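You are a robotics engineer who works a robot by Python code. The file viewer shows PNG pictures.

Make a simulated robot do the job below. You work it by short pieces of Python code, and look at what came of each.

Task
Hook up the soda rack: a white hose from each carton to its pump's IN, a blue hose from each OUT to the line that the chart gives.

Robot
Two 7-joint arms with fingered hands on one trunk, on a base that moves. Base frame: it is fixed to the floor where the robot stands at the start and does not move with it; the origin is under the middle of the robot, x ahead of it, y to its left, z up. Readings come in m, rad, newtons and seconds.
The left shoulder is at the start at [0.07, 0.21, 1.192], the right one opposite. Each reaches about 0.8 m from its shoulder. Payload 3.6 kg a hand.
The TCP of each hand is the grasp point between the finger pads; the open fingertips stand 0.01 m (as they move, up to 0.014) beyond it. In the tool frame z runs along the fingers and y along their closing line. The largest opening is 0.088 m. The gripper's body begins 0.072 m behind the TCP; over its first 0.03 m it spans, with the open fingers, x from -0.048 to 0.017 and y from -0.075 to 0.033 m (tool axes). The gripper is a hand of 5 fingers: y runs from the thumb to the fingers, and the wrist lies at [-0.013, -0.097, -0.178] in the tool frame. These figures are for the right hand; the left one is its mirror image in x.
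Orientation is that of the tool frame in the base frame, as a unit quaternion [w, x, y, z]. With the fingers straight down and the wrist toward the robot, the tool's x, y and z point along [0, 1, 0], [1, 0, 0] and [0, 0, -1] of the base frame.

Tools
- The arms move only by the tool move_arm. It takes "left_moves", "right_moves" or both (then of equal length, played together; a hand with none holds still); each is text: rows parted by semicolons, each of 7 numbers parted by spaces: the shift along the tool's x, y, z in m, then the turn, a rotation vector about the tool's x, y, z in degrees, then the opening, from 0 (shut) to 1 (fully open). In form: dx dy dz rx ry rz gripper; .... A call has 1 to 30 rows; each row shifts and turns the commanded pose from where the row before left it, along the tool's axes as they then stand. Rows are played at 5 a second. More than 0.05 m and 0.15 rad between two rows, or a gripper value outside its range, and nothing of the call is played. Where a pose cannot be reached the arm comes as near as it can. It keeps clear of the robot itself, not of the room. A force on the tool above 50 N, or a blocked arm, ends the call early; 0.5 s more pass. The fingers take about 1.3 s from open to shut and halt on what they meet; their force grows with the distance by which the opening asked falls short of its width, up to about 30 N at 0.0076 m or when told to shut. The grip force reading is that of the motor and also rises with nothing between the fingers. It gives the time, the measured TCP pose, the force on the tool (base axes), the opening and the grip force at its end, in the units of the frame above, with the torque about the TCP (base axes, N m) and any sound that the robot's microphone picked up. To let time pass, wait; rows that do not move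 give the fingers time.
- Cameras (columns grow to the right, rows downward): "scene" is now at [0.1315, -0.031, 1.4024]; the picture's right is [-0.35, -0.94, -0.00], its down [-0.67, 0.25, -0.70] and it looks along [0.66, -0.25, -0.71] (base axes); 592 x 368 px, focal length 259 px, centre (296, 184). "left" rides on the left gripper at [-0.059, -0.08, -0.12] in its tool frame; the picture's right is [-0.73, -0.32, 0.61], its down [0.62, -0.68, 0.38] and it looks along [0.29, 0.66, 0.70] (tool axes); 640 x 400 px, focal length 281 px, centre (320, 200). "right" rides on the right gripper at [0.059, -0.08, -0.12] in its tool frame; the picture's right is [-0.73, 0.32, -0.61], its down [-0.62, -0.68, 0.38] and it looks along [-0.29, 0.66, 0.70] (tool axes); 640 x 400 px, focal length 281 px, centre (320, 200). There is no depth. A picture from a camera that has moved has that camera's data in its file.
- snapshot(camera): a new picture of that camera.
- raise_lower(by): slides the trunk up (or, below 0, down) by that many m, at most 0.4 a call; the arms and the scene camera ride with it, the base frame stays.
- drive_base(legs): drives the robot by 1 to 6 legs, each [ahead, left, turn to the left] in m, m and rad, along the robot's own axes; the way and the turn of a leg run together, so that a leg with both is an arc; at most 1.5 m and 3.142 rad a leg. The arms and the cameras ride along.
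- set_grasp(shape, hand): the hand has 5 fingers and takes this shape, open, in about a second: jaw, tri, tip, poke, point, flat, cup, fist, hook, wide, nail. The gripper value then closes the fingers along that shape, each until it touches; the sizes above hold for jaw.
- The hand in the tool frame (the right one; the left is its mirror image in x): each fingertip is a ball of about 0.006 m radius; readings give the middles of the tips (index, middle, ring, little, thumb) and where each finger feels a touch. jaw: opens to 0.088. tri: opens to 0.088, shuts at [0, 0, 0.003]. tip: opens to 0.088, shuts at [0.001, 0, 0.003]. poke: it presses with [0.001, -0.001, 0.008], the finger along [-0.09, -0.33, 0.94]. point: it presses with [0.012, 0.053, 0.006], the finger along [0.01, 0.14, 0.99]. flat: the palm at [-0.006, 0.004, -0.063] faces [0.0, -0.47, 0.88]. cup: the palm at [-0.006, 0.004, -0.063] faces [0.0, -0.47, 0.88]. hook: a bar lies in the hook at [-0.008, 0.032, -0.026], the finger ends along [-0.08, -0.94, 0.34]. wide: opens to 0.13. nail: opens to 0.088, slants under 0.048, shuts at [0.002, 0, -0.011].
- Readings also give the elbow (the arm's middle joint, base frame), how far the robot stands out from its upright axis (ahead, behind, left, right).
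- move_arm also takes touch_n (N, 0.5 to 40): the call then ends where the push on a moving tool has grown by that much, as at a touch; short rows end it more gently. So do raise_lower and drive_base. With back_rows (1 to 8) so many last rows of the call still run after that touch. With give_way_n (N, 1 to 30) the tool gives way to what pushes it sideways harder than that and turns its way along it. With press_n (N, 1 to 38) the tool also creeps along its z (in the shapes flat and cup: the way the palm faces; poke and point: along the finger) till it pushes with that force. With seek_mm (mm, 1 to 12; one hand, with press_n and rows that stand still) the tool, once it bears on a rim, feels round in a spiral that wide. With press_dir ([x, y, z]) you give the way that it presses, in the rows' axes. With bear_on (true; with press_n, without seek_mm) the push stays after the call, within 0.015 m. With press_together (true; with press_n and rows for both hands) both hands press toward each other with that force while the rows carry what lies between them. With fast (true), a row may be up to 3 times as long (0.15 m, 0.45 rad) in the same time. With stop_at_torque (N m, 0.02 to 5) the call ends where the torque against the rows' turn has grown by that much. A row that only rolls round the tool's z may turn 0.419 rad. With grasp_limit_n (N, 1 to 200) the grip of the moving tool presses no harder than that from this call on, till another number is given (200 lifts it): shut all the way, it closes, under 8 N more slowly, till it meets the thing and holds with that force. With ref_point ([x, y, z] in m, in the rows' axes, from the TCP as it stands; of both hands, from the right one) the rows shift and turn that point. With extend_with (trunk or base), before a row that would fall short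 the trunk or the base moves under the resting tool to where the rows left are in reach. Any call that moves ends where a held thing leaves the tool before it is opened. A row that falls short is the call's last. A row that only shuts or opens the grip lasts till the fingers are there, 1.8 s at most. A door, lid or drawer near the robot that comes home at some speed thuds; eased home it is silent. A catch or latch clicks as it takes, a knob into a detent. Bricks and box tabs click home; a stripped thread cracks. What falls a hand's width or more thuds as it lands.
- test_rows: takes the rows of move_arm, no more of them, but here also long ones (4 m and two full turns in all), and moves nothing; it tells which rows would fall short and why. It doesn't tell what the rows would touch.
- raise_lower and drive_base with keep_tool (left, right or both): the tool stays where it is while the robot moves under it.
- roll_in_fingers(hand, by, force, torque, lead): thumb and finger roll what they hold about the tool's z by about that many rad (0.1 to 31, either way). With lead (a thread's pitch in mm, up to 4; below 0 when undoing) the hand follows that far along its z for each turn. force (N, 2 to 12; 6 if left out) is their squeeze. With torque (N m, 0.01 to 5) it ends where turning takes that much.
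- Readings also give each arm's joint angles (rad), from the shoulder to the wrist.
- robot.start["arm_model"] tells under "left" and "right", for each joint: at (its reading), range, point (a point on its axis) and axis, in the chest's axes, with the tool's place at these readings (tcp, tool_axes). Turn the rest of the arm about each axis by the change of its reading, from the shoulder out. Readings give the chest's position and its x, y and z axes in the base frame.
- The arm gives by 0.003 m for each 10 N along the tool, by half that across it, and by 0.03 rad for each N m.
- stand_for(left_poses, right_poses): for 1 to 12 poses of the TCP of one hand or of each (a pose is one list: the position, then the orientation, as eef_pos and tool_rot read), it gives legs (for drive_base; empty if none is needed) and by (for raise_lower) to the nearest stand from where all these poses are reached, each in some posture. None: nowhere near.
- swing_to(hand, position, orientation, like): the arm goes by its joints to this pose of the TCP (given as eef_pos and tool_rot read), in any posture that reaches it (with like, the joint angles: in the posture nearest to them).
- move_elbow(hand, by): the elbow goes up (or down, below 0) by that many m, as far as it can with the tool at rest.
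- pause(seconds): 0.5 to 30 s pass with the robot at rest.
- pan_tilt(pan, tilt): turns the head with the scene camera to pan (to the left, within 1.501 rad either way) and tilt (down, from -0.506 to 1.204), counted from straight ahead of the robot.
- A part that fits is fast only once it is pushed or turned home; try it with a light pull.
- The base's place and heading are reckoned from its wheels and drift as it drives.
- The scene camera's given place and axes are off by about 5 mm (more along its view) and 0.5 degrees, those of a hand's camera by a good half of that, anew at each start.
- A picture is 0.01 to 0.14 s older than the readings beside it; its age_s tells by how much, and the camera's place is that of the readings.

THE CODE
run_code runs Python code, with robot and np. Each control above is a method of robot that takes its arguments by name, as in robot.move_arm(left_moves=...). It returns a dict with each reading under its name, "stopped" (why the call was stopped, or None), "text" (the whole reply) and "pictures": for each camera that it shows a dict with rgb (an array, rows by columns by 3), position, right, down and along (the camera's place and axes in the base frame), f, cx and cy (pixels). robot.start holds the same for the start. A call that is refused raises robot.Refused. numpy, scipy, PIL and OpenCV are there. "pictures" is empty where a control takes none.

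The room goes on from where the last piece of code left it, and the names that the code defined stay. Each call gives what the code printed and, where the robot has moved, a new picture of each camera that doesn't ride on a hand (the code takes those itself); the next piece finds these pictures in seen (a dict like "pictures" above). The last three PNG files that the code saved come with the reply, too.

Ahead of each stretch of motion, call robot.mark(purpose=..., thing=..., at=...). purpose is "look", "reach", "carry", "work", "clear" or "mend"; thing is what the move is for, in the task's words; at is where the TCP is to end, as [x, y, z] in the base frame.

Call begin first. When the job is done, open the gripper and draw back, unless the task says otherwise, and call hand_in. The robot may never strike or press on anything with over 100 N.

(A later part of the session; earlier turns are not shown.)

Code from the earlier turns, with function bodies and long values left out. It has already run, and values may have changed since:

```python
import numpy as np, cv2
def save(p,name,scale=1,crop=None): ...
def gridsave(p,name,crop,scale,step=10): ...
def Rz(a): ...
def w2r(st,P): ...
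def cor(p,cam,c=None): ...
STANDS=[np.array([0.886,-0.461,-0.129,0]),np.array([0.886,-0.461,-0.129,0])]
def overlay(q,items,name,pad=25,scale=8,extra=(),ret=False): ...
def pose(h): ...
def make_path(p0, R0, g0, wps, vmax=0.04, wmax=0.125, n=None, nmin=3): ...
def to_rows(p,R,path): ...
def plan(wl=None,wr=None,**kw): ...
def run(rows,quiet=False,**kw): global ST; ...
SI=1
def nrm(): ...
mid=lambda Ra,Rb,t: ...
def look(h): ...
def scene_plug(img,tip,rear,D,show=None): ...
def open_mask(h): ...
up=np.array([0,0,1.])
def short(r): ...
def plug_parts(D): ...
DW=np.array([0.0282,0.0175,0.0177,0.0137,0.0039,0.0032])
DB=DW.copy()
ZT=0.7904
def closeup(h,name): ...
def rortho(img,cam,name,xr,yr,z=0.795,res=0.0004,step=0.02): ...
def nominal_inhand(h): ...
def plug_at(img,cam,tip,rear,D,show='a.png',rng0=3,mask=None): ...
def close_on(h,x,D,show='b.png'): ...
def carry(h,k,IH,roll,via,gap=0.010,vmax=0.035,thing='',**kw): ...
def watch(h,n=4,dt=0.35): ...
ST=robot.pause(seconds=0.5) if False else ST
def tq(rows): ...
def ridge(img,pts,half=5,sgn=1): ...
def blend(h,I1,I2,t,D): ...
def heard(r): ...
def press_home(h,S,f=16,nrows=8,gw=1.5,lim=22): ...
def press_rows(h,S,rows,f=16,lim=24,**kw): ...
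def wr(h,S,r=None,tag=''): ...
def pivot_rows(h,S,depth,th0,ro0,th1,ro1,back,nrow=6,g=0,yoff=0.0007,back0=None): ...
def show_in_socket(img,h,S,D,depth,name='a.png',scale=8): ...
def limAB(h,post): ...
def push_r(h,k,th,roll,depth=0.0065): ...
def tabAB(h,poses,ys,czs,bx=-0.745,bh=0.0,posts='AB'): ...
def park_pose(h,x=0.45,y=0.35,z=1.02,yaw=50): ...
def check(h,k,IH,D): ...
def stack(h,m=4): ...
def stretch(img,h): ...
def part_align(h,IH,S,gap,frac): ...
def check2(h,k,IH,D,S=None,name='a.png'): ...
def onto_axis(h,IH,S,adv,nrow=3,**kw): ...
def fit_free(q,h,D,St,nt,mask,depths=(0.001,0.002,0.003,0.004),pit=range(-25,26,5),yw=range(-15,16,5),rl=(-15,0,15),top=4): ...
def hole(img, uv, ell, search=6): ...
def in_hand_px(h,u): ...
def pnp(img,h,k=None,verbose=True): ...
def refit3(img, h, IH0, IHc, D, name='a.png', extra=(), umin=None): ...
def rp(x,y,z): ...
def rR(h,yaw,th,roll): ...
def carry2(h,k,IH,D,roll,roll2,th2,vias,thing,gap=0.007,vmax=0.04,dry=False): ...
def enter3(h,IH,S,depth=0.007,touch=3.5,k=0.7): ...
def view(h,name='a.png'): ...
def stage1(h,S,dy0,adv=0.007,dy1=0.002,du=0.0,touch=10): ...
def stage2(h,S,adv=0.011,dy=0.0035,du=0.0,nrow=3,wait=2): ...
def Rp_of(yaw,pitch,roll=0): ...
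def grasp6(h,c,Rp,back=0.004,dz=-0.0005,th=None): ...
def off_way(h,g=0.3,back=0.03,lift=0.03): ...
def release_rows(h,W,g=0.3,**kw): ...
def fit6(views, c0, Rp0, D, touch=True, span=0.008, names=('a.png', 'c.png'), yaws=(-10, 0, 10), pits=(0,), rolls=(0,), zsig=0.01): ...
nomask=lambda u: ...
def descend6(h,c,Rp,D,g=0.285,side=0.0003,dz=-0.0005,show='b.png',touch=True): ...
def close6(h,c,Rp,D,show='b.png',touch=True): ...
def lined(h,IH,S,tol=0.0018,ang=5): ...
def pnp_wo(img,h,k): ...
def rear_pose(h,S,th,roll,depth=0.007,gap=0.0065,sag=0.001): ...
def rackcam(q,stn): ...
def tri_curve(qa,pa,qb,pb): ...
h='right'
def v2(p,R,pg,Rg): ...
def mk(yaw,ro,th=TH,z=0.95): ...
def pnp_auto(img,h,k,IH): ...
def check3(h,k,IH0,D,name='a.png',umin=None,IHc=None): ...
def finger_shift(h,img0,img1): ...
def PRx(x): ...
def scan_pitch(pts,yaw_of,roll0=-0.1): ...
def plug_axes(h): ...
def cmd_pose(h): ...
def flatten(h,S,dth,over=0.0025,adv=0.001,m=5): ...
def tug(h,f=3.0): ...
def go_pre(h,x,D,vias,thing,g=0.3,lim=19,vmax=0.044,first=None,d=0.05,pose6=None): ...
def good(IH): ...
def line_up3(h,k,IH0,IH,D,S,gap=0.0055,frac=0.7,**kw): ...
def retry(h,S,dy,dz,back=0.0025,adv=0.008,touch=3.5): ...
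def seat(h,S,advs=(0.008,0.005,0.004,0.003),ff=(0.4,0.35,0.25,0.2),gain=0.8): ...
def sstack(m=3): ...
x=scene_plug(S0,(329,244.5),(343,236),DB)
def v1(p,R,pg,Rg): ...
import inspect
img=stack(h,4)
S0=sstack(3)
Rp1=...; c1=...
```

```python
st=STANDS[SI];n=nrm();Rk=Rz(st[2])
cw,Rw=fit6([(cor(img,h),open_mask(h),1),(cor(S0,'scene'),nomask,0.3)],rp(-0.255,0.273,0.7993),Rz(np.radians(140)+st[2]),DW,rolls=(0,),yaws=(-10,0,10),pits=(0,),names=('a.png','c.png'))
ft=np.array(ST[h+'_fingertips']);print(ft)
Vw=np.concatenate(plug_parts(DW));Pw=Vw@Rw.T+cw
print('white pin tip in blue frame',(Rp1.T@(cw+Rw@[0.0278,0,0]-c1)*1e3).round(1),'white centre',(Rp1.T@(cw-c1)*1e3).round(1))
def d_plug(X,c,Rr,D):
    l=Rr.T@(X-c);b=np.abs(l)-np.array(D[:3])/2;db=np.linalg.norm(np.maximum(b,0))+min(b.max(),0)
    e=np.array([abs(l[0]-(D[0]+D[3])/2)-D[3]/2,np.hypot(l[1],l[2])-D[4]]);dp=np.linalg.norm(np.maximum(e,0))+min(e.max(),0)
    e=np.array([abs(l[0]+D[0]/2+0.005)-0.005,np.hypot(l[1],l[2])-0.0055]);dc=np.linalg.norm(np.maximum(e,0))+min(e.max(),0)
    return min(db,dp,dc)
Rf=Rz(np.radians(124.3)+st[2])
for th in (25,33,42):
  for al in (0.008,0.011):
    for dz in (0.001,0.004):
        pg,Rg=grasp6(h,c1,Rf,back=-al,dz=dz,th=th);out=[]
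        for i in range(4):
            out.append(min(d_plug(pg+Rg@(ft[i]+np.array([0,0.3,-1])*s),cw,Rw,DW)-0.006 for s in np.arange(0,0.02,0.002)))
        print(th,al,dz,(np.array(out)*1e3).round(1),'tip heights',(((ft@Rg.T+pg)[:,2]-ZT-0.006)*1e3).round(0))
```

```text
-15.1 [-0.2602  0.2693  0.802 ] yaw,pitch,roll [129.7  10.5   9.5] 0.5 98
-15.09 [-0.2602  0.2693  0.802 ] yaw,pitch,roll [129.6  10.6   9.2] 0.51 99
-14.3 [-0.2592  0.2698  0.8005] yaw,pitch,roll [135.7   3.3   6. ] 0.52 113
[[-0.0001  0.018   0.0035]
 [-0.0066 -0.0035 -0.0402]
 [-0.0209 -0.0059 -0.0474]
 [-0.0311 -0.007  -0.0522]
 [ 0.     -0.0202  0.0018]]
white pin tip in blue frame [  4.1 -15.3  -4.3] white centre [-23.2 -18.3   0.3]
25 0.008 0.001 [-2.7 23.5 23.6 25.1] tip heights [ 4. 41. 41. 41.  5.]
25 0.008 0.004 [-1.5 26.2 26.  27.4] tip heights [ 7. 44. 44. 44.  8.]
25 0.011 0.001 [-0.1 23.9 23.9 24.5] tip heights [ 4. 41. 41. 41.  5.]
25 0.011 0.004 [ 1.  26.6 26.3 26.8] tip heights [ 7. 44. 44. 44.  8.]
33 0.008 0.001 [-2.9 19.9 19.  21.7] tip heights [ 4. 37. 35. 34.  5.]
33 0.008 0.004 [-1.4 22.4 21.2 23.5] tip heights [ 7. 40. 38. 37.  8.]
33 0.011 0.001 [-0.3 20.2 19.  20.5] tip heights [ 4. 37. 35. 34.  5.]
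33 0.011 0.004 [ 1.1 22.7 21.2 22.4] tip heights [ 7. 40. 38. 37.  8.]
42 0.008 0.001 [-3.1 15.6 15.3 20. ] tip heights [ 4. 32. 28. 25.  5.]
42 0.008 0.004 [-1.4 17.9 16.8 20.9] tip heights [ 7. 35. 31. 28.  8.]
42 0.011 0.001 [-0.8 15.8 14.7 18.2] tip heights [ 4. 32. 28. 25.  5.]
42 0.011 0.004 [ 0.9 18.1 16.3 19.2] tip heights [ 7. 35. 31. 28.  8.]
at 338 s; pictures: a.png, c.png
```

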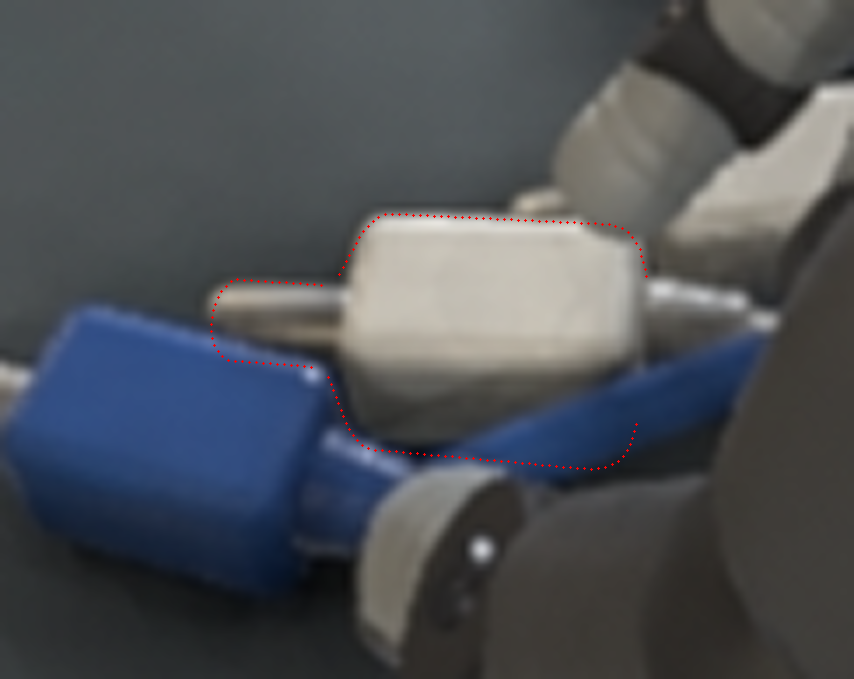

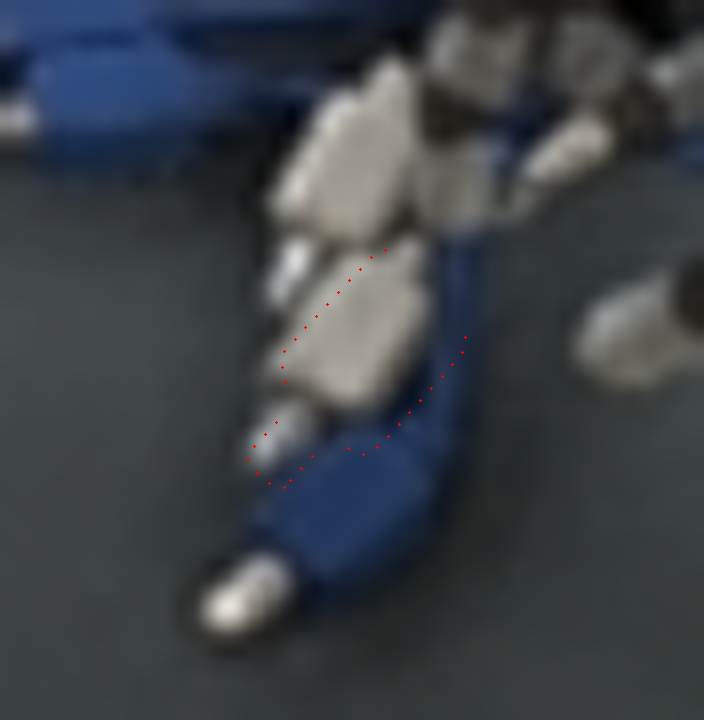

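```python
pg,Rg=grasp6(h,c1,Rf,back=-0.0095,dz=0.0025,th=38)
rows=plan(wr=[(pg+Rf@[-0.002,0,0.022],Rg,0.275),(pg,Rg,0.275)],vmax=0.016);print(len(rows[h]),tq(rows))
robot.mark(purpose='reach',thing='blue hose that lies over the last white hose',at=pg.tolist())
r=run(rows,quiet=True,grasp_limit_n=14);short(r);p,R=pose(h);print('err',(Rf.T@(p-pg)*1e3).round(1),r[h+'_contact_force'],r.get(h+'_touch'),r['stopped'])
if not r['stopped'] and np.linalg.norm(r[h+'_contact_force'])<5:
    r=run({h:['0 0 0 0 0 0 0']},quiet=True);print('closed',r[h+'_gripper_width'],r[h+'_grip_force'],r.get(h+'_touch'),np.array(r[h+'_fingertips'])[[0,4]].tolist())
view(h)
```

```text
6 every row is in reach
err [0.9 0.2 3. ] [1.0, 0.1, -0.3] None None
closed 0.0096 14.4 [[-0.0001, 0.0065, 0.0038], None, None, None, [0.0002, -0.0105, 0.003]] [[0.0003, 0.0102, 0.0043], [-0.0002, -0.013, 0.0016]]
at 342 s; pictures: scene, a.png
```

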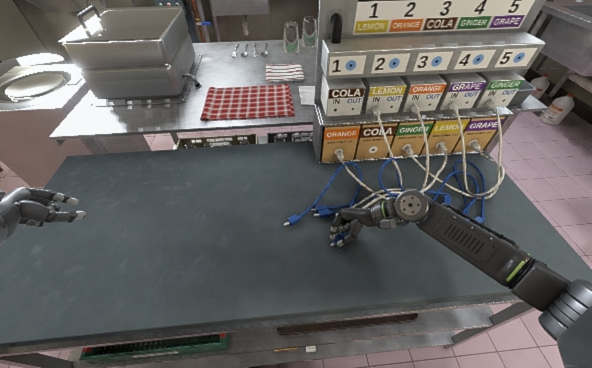

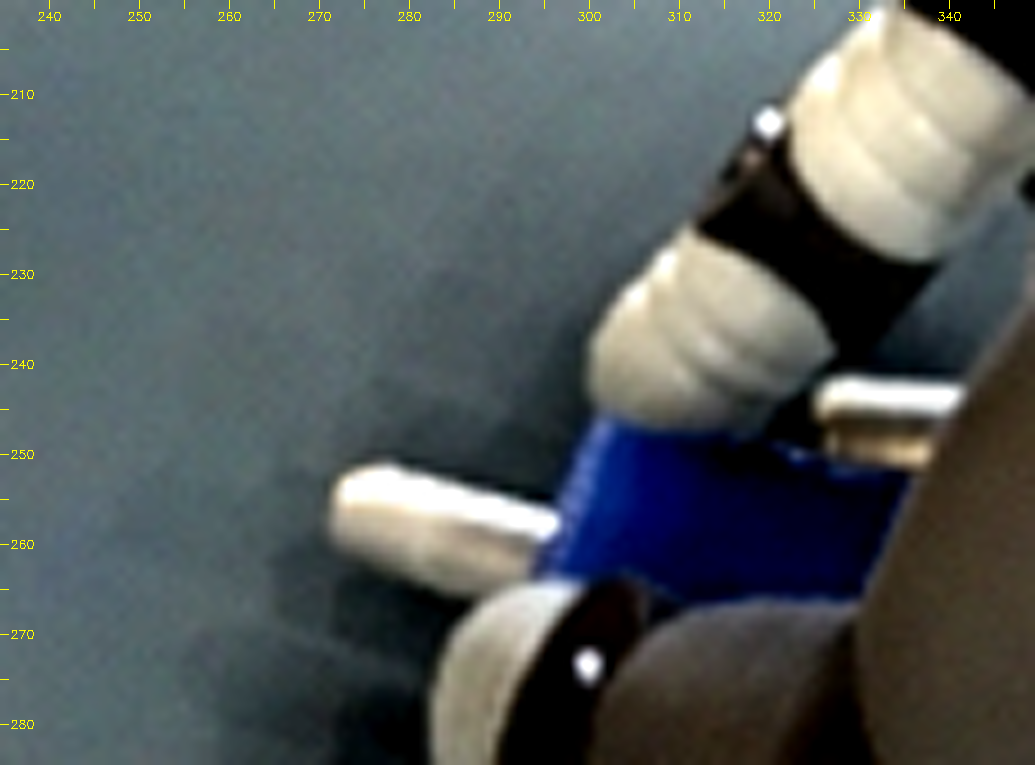

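```python
p,R=pose(h);pr=w2r(st,p);print(pr)
Re=rR(h,88,38,0);pe=rp(-0.118,0.415,pr[2]+0.002)
W=[(p+up*0.045,R,0),(rp(-0.25,0.32,pr[2]+0.075),mid(R,Re,0.3),0),(rp(-0.15,0.40,pr[2]+0.06),mid(R,Re,0.85),0),(pe+up*0.02,Re,0),(pe,Re,0)]
rows=plan(wr=W,vmax=0.03);txt=tq(rows);print(len(rows[h]),txt)
if 'every row' in txt:
    robot.mark(purpose='carry',thing='blue hose off the last white hose',at=pe.tolist())
    r=run(rows,quiet=True);short(r);print(r['stopped'],r[h+'_contact_force'],r[h+'_gripper_width'],heard(r),r[h+'_joint angles'])
img=look(h);save(img,'a.png',2)
S0=sstack(3);gridsave(S0,'b.png',(270,130,440,260),7)
```

```text
[-0.2922  0.2868  0.8085]
12 every row is in reach
None [-0.4, -0.2, -0.4] 0.0096 [] [0.703, 0.323, -0.866, 1.25, 0.728, -0.672, 0.89]
at 345 s; pictures: scene, a.png, b.png
```

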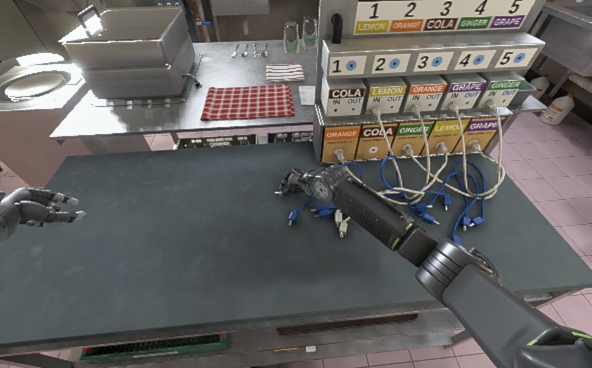

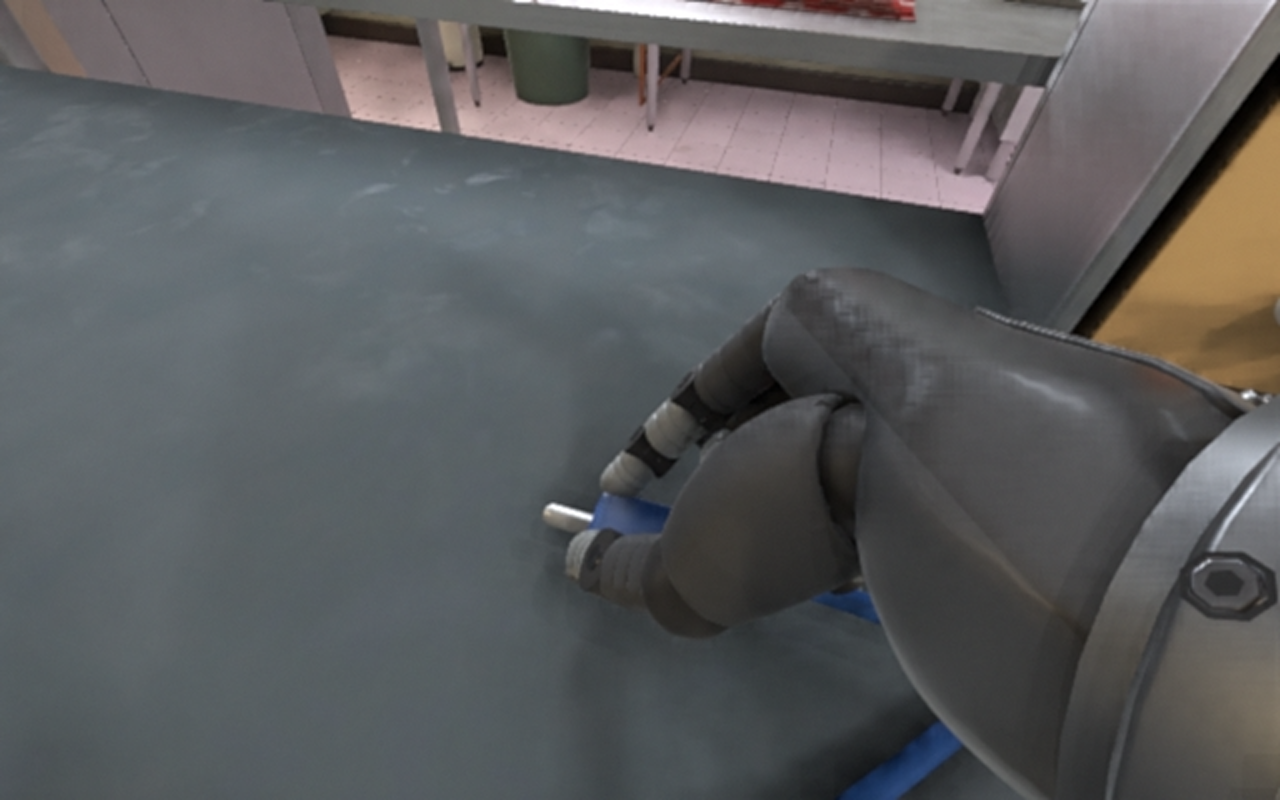

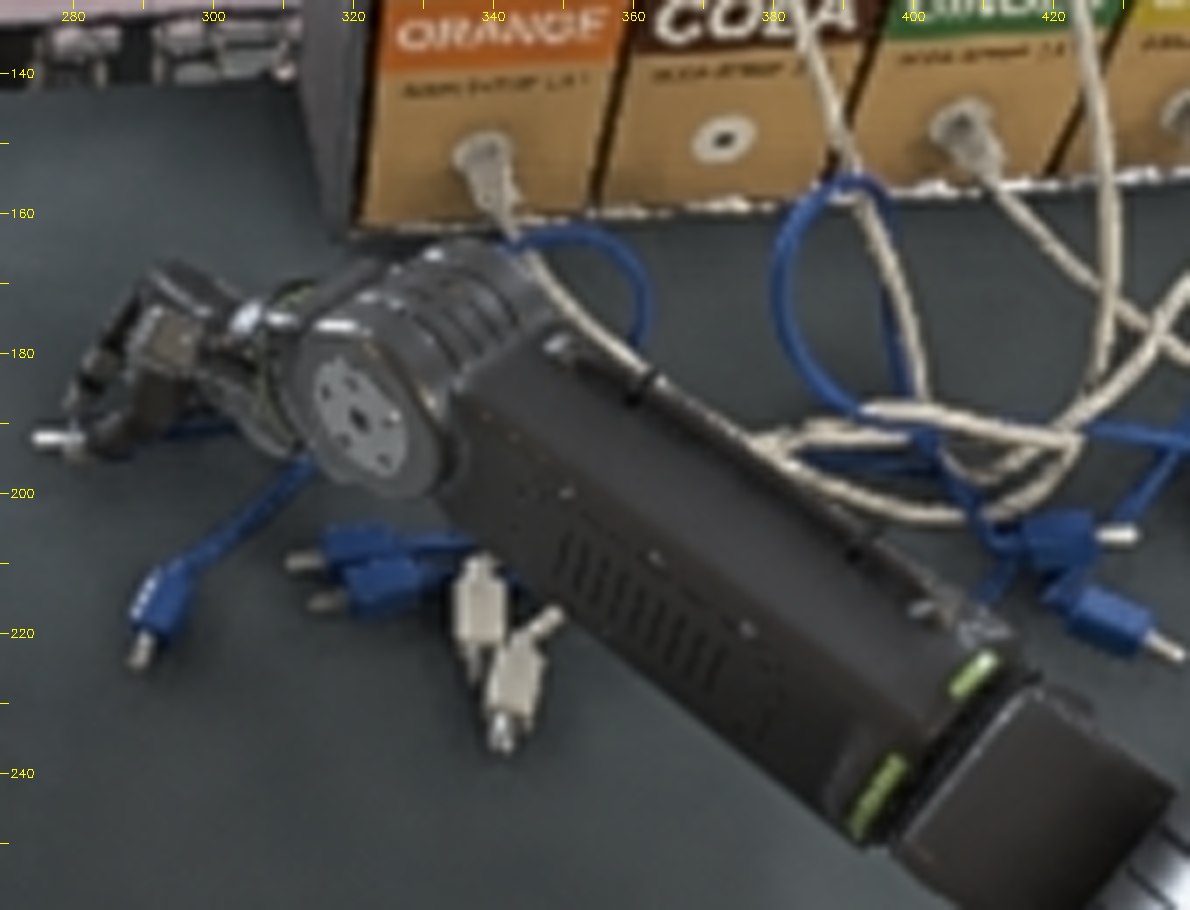

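```python
xb=scene_plug(S0,(341.5,237),(344.5,222.5),DW)
xa=scene_plug(S0,(337.5,226.5),(338.7,211.5),DW)
overlay(cor(S0,'scene'),[(xb[[0,1,3]],Rz(xb[2]),DW),(xa[[0,1,3]],Rz(xa[2]),DW)],'a.png',15,16)
Rb=Rz(xb[2]);cb=xb[[0,1,3]];Ra=Rz(xa[2]);ca=xa[[0,1,3]]
print('a tip in b frame',(Rb.T@(ca+Ra@[0.0278,0,0]-cb)*1e3).round(1),'a front',(Rb.T@(ca+Ra@[0.0141,0,0]-cb)*1e3).round(1),np.degrees(xb[2]-st[2]),np.degrees(xa[2]-st[2]))
rortho(S0,'scene','b.png',(-0.34,-0.12),(0.18,0.40),z=0.80,res=0.00025)
```

```text
scene plug [ 0.6812 -0.1886  2.6084] -> [ 0.6832 -0.1895  2.5896  0.7992] 148.4 0.52 23 rack frame [-0.253  0.26   0.799]
scene plug [ 0.7151 -0.1866  2.7259] -> [ 0.7166 -0.188   2.7593  0.7992] 158.1 0.46 18 rack frame [-0.221  0.266  0.799]
a tip in b frame [ -0.3 -14.2   0. ] a front [-13.8 -16.5   0. ] 156.9203615213931 166.64652745485688
at 345 s; pictures: a.png, b.png
```

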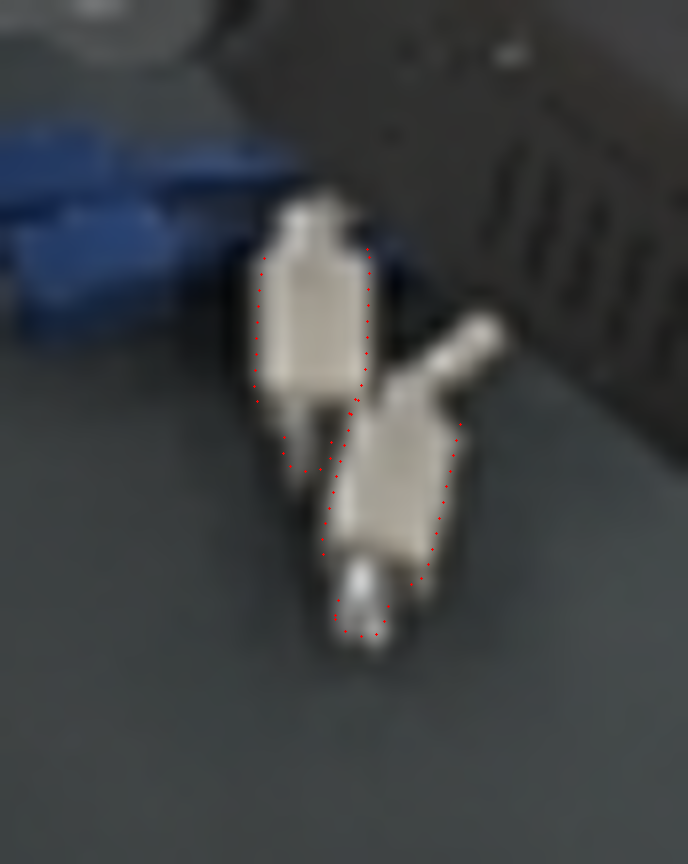

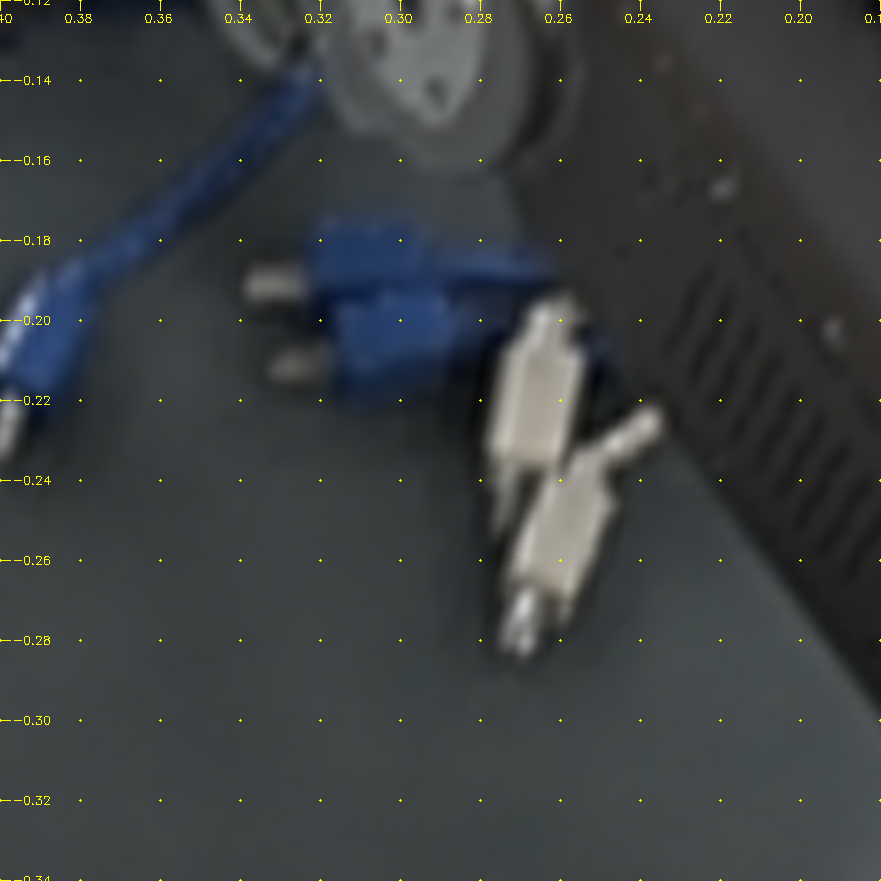

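```python
p,R=pose(h)
for th in (30,38,45):
  for yaw in (145,152,158,167):
    Rf=Rz(np.radians(yaw)+st[2]);pg,Rg=grasp6(h,cb,Rf,back=-0.004,dz=0,th=th);pre=pg-Rg[:,2]*0.045
    path=make_path(p,R,0.3,[(p+up*0.05,R,0.3),(pre,Rg,0.3),(pg,Rg,0.3)],vmax=0.044)
    print(th,yaw,len(path),tq({h:to_rows(p,R,path)}))
print(robot.start['arm_model']['right'])
```

```text
30 145 12 every row is in reach
30 152 13 every row is in reach
30 158 14 every row is in reach
30 167 15 every row is in reach
38 145 12 every row is in reach
38 152 13 every row is in reach
38 158 14 every row is in reach
38 167 15 every row is in reach
45 145 12 every row is in reach
45 152 13 every row is in reach
45 158 14 every row is in reach
45 167 15 right hand would fall short: row 12, 13 (row 12: joint 5, 6 at its end (1 is at the shoulder); short by 0.013 m and 0.087 rad; the last pose is in rea
{'at': [0.54175, 1.64218, -0.85818, 2.51502, 0.74176, -1.00322, 1.17112], 'range': [[-1.15192, 2.96706], [-0.40143, 2.56563], [-2.56563, 2.56563], [0.03491, 2.51327], [-2.86234, 2.86234], [-1.41372, 1.41372], [-3.00197, 3.00197]], 'point': [[0.0671, -0.1411, 0.0005], [0.0671, -0.209, 0.0005], [0.0637, -0.3008, 0.0062], [0.0835, -0.5166, 0.0106], [0.1599, -0.4626, -0.017], [0.2762, -0.3089, -0.0627], [0.3094, -0.3089, -0.1065]], 'axis': [[0.0, -1.0, 0.0011], [-0.8556, -0.0005, -0.5177], [-0.0369, -0.9974, 0.0621], [0.3098, 0.0477, 0.9496], [0.587, 0.7761, -0.2304], [0.7338, -0.3897, 0.5565], [0.604, -0.0008, -0.797]], 'slides': [False, False, False, False, False, False, False], 'tcp': [0.3736, -0.2964, -0.2402], 'tool_axes': [[0.001, 1.0, -0.0003], [1.0, -0.001, 0.0028], [0.0028, -0.0003, -1.0]]}
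at 345 s; pictures: scene
```

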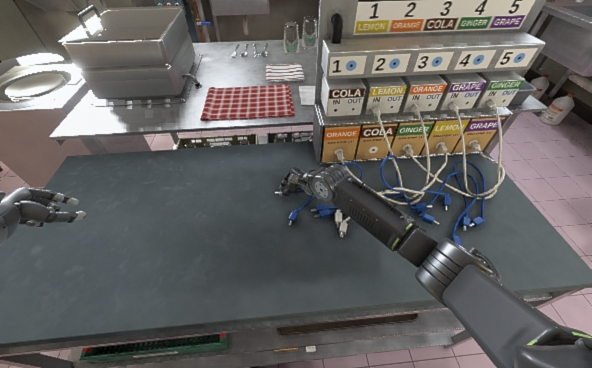

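```python
TH=44
Rf=Rz(np.radians(153)+st[2])
def v_(p,R,pre,Rg):return [(p-R[:,2]*0.02+up*0.025,R,0.3),((p+pre)/2+up*0.045,mid(R,Rg,0.5),0.3)]
robot.mark(purpose='clear',thing='blue hose',at=(pose(h)[0]+up*0.04).tolist())
img=go_pre(h,xb,DW,[v_],'white hose for COLA',g=0.28,first=0.3,pose6=(cb+Rf@[0.010,0,0],Rf),d=0.045)
img=stack(h,4);S1=sstack(3)
gridsave(img,'a.png',(190,170,400,330),5)
gridsave(S1,'c.png',(270,130,440,260),7)
```

```text
14 every row is in reach
None [1.127, 0.565, -1.506, 0.735, 2.417, -1.41, -0.934] []
at 349 s; pictures: scene, b.png, a.png, c.png
```

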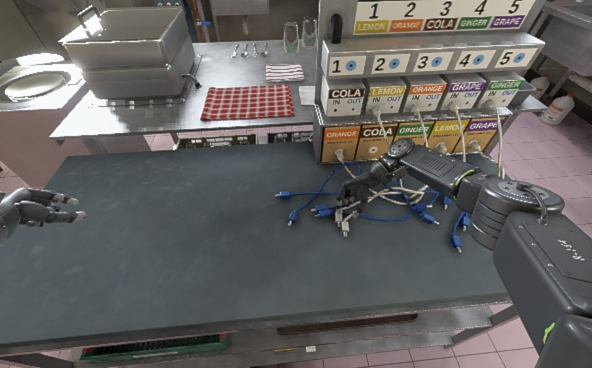

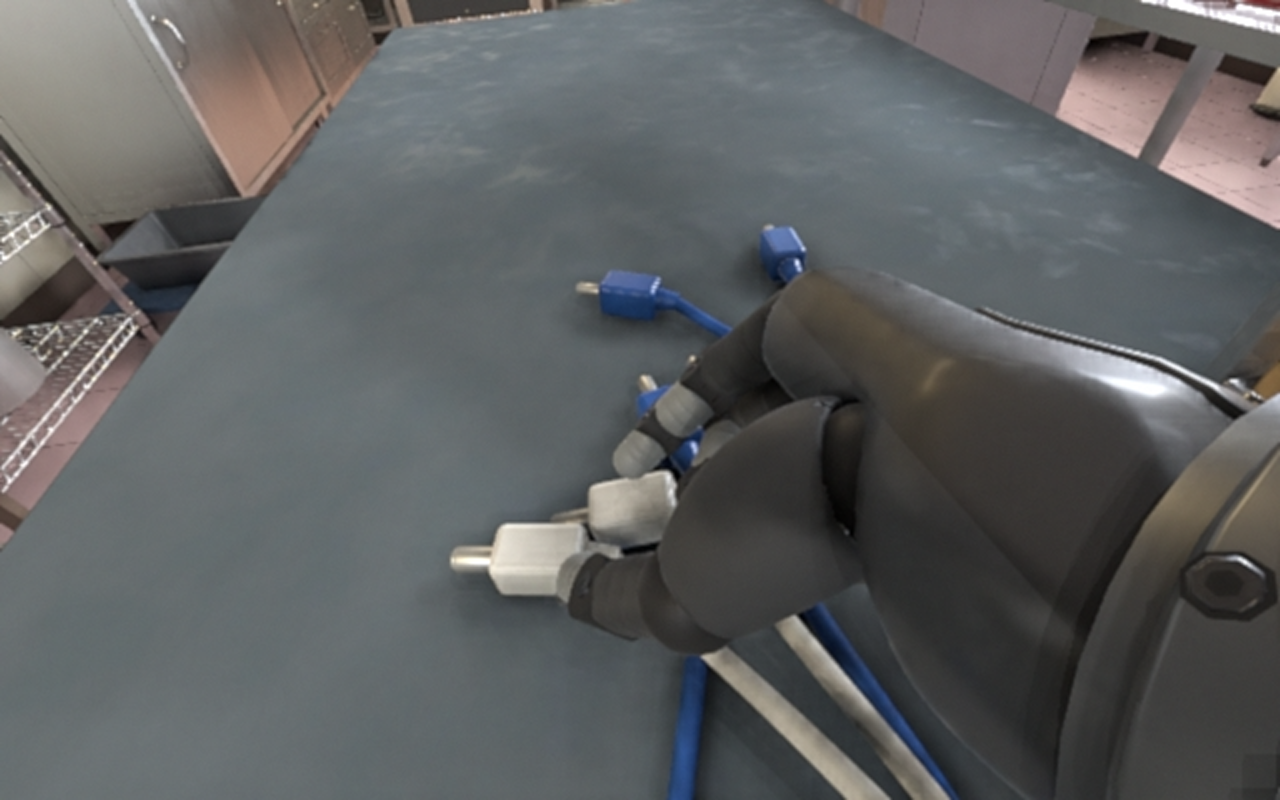

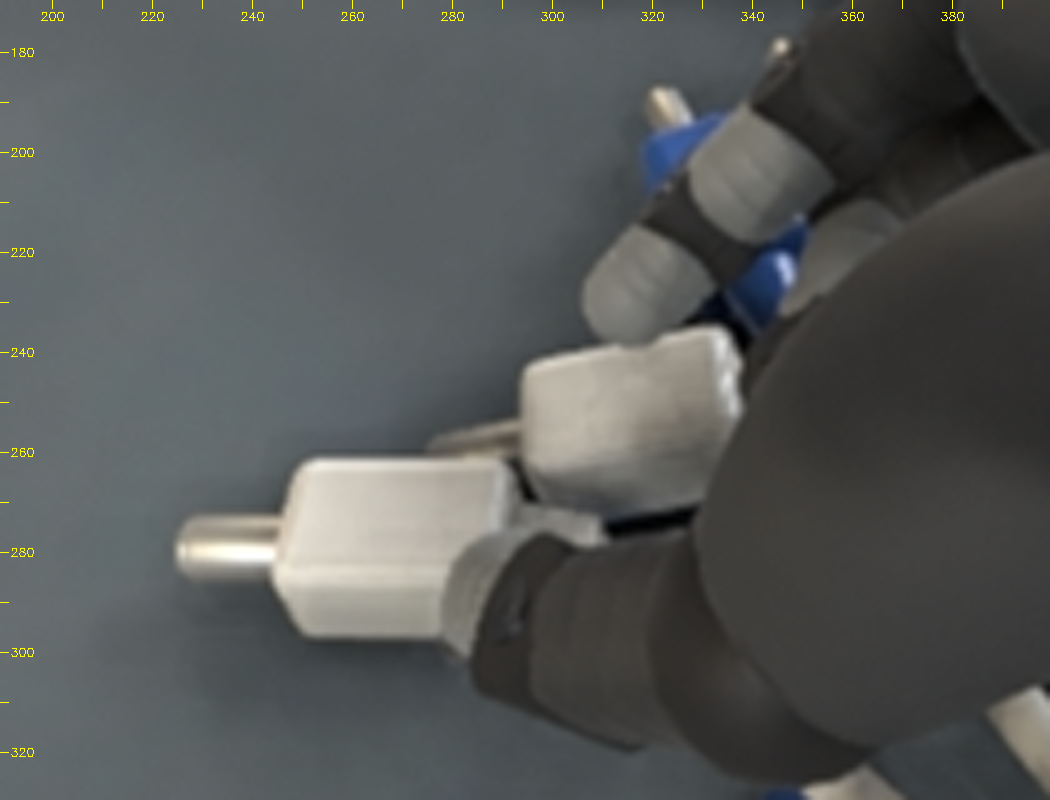

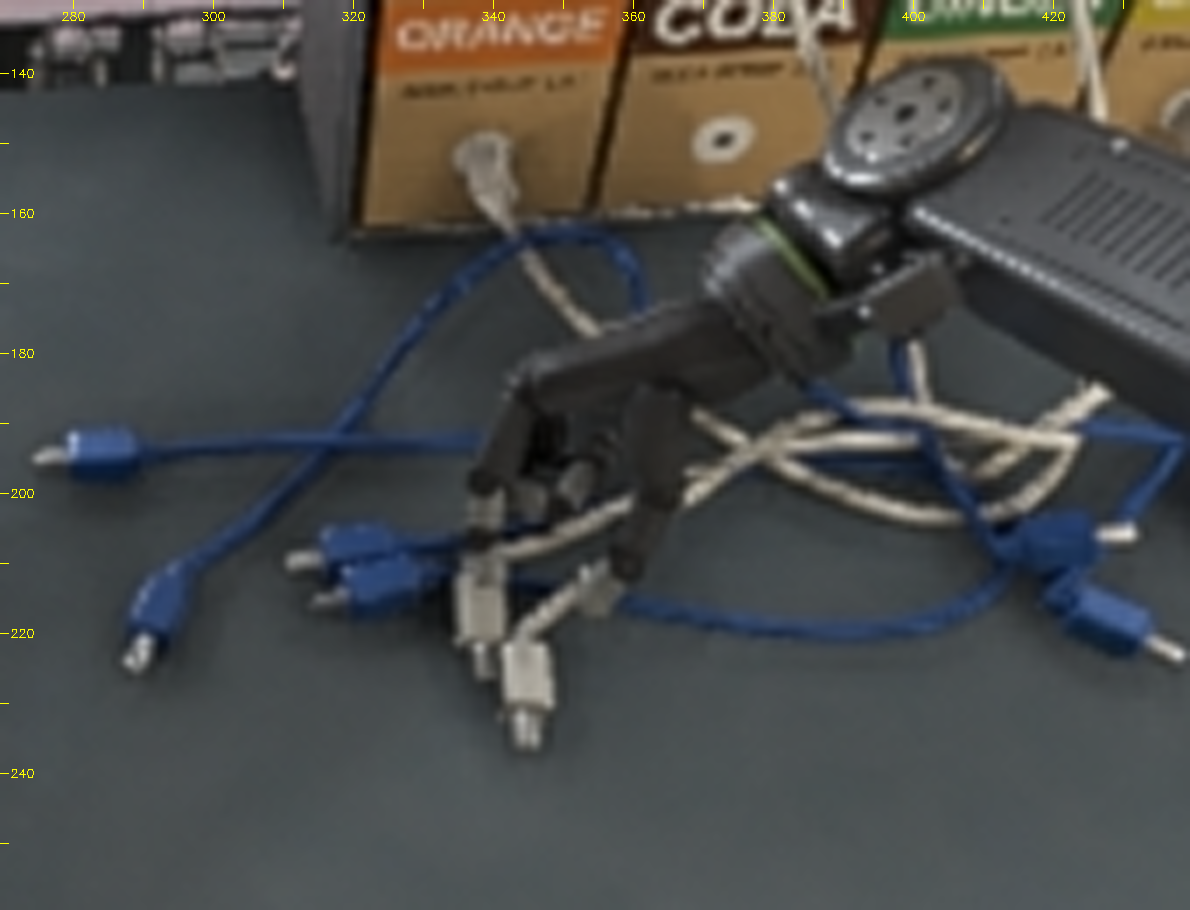

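```python
xb=scene_plug(S1,(345,236.5),(344.7,221.5),DW)
cb,Rb=fit6([(cor(img,h),open_mask(h),1),(cor(S1,'scene'),nomask,0.3)],xb[[0,1,3]],Rz(xb[2]),DW,rolls=(0,),yaws=(-8,0,8),pits=(0,),names=('a.png',None))
ca,Ra=fit6([(cor(img,h),open_mask(h),1),(cor(S1,'scene'),nomask,0.3)],xa[[0,1,3]]+[0,0,0.003],Rz(xa[2]),DW,rolls=(-15,0,15),yaws=(-8,0,8),pits=(0,10,20),names=('b.png','c.png'))
print('a tip in b frame',(Rb.T@(ca+Ra@[0.0278,0,0]-cb)*1e3).round(1),'a front',(Rb.T@(ca+Ra@[0.0141,0,0]-cb)*1e3).round(1))
```

```text
scene plug [ 0.6827 -0.1938  2.7911] -> [ 0.6841 -0.1955  2.8047  0.7992] 160.7 0.39 20 rack frame [-0.252  0.254  0.799]
-17.8 [-0.2541  0.2546  0.8   ] yaw,pitch,roll [168.    1.7  -3.8] 0.21 140
-17.8 [-0.2541  0.2546  0.8   ] yaw,pitch,roll [168.    1.7  -3.8] 0.21 140
-17.8 [-0.2541  0.2546  0.8   ] yaw,pitch,roll [168.1   1.7  -3.7] 0.21 140
-12.92 [-0.2243  0.2609  0.8074] yaw,pitch,roll [156.5  29.6 -11.5] 0.39 46
-12.51 [-0.2234  0.2655  0.8015] yaw,pitch,roll [174.3  10.6  -2.8] 0.16 57
-12.43 [-0.2237  0.2649  0.8029] yaw,pitch,roll [164.6   7.8  41.7] 0.53 63
a tip in b frame [ -4.  -16.7  -7.6] a front [-15.8 -14.7  -1. ]
at 349 s; pictures: a.png, b.png, c.png
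```

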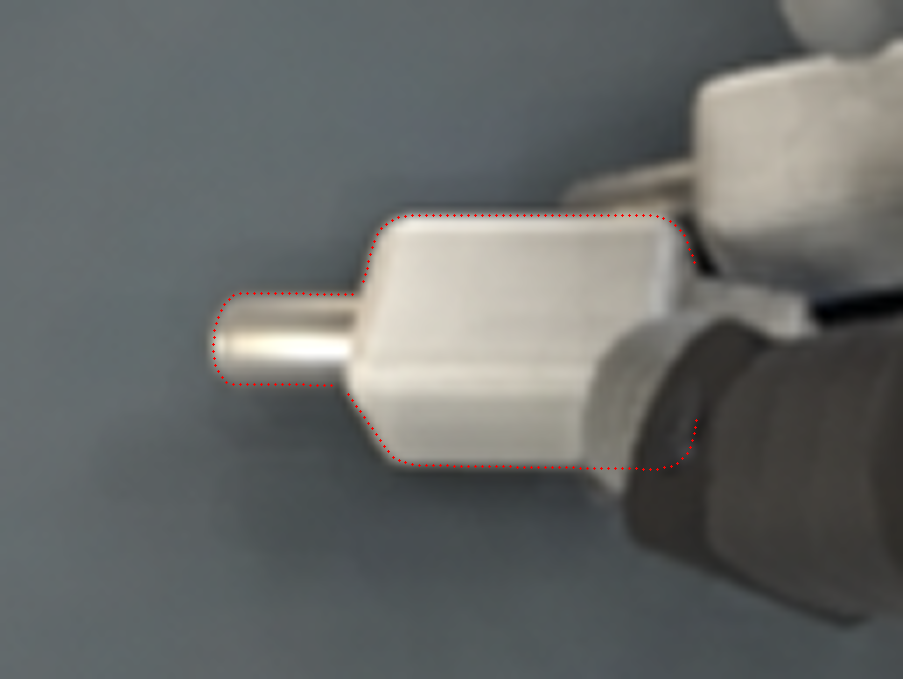

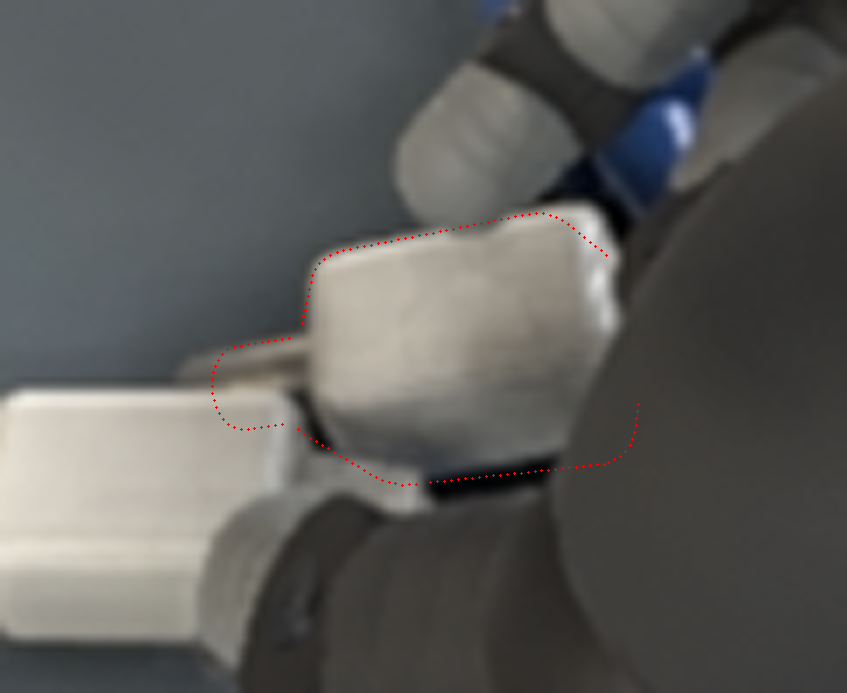

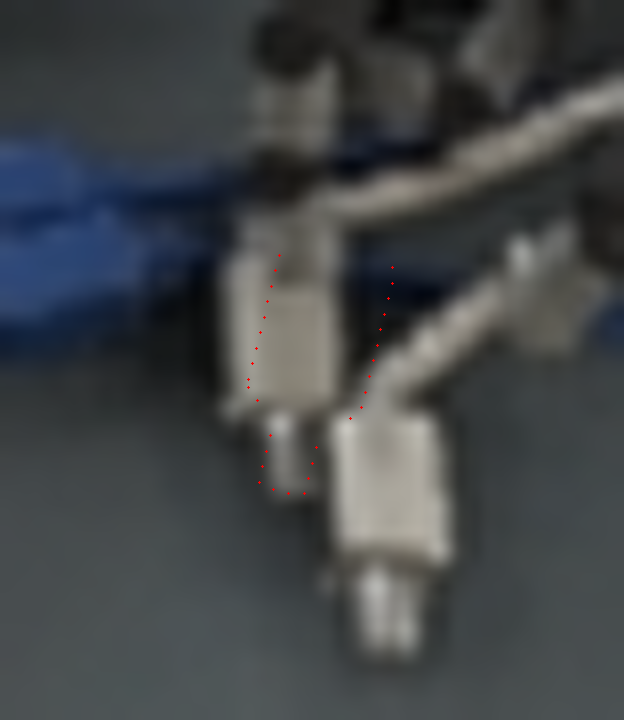

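```python
Rf=Rz(np.radians(166)+st[2]);pg,Rg=grasp6(h,cb,Rf,back=-0.0072,dz=-0.0002,th=36)
rows=plan(wr=[(pg+Rf@[0.002,0,0.02],Rg,0.275),(pg,Rg,0.275)],vmax=0.016);txt=tq(rows);print(len(rows[h]),txt)
if 'every row' in txt:
    robot.mark(purpose='reach',thing='white hose for COLA',at=pg.tolist())
    r=run(rows,quiet=True,grasp_limit_n=19);short(r);p,R=pose(h);print('err',(Rf.T@(p-pg)*1e3).round(1),r[h+'_contact_force'],r.get(h+'_touch'),r['stopped'],r[h+'_joint angles'])
    if not r['stopped'] and np.linalg.norm(r[h+'_contact_force'])<5:
        r=run({h:['0 0 0 0 0 0 0']},quiet=True);print('closed',r[h+'_gripper_width'],r[h+'_grip_force'],r.get(h+'_touch'),np.array(r[h+'_fingertips'])[[0,4]].tolist())
view(h)
```

```text
5 every row is in reach
err [ 3.5 -0.1  2.2] [-0.4, 0.3, 4.3] [None, None, [-0.0295, 0.0217, -0.0241], None, None] None [1.122, 0.611, -1.571, 0.941, 2.32, -1.33, -1.058]
closed 0.0089 19.2 [[-0.0004, 0.0062, 0.0029], None, [-0.0278, 0.0148, -0.0262], None, [0.0, -0.0106, 0.0012]] [[0.0005, 0.01, 0.0046], [-0.0007, -0.013, 0.0016]]
at 353 s; pictures: scene, a.png
```

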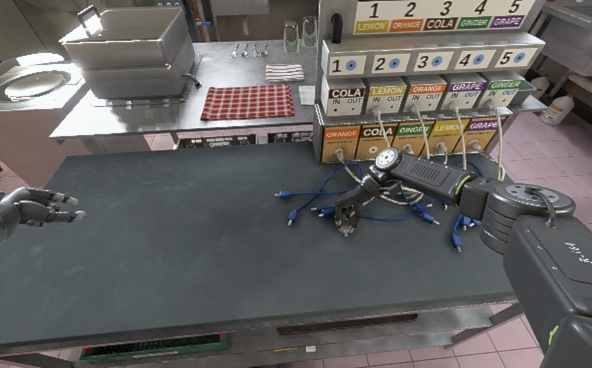

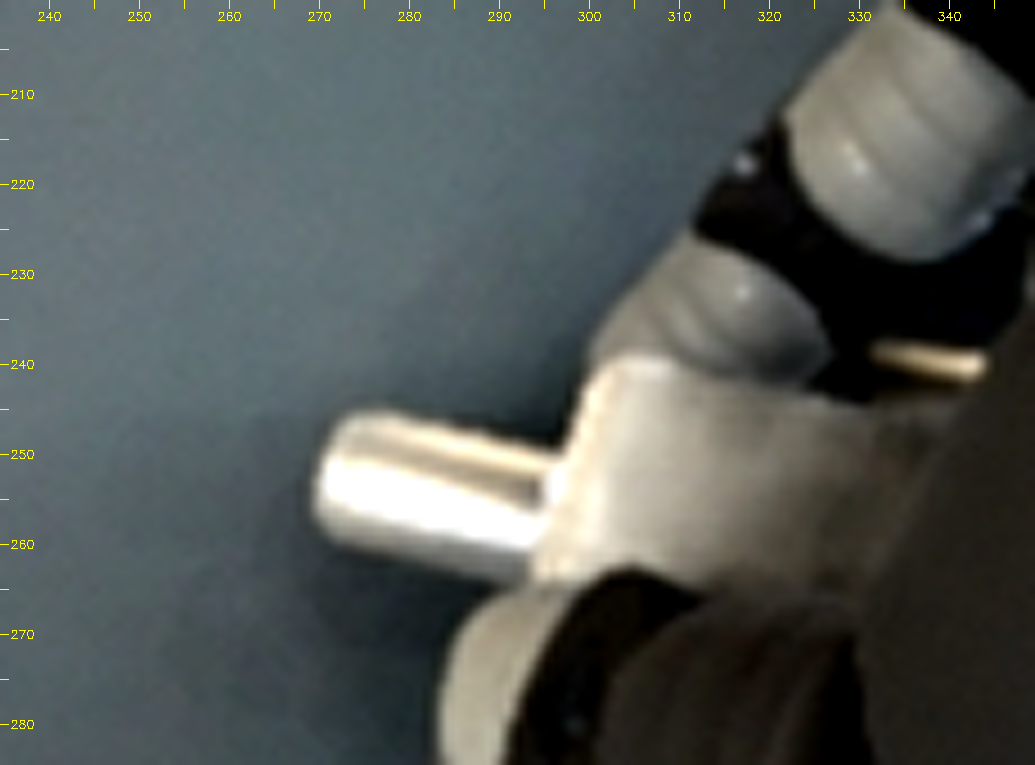

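```python
p,R=pose(h);cin=R.T@(cb-p);Rin=R.T@Rf
Rt=Rz(np.radians(135)+st[2]);ct=rp(-0.277,0.236,0.7998)
Re=Rt@Rin.T;pe=ct-Re@cin
W=[(p+up*0.008+Rf@[0.004,0.006,0],mid(R,Re,0.15),0),(pe+up*0.008,mid(R,Re,0.9),0),(pe,Re,0)]
rows=plan(wr=W,vmax=0.02);txt=tq(rows);print(len(rows[h]),txt)
robot.mark(purpose='carry',thing='white hose for COLA, clear of the other plug',at=pe.tolist())
r=run(rows,quiet=True);short(r);print(r['stopped'],r[h+'_contact_force'],r[h+'_gripper_width'],r.get(h+'_touch'))
TH=46
pg,Rg=grasp6(h,ct,Rt,dz=0.0005)
robot.mark(purpose='reach',thing='white hose for COLA',at=pg.tolist())
rows=release_rows(h,[(pg+up*0.003,Rg,0.29)],g=0.29,vmax=0.012);print(len(rows[h]),tq(rows))
r=run(rows,quiet=True);short(r);print(r['stopped'],r[h+'_contact_force'],r.get(h+'_touch'))
img=stack(h,4);S1=sstack(3)
c1,Rp1=fit6([(cor(img,h),open_mask(h),1)],ct,Rt,DW,rolls=(0,),yaws=(-10,0,10,20),pits=(0,),names=('a.png',None))
gridsave(S1,'c.png',(270,130,440,260),7)
```

```text
6 every row is in reach
None [0.7, 0.8, 0.0] 0.0115 [[0.0021, 0.007, 0.0035], None, None, None, [0.0006, -0.0099, 0.0034]]
5 every row is in reach
None [0.5, 0.2, 0.1] None
numpy/_core/_methods.py:222: RuntimeWarning: Degrees of freedom <= 0 for slice
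  ret = _var(a, axis=axis, dtype=dtype, out=out, ddof=ddof,
numpy/_core/_methods.py:180: RuntimeWarning: invalid value encountered in divide
  arrmean = um.true_divide(arrmean, div, out=arrmean,
numpy/_core/_methods.py:214: RuntimeWarning: invalid value encountered in scalar divide
  ret = ret.dtype.type(ret / rcount)
-17.61 [-0.2648  0.2304  0.8034] yaw,pitch,roll [143.2 -22.6   3.3] 0.21 87
-4.8 [-0.2801  0.2373  0.8036] yaw,pitch,roll [135.9 -12.9  29.8] 0.15 36
0.0 [-0.2453  0.2053  0.7993] yaw,pitch,roll [135.   0.   0.] nan 0
at 356 s; pictures: scene, a.png, c.png
```

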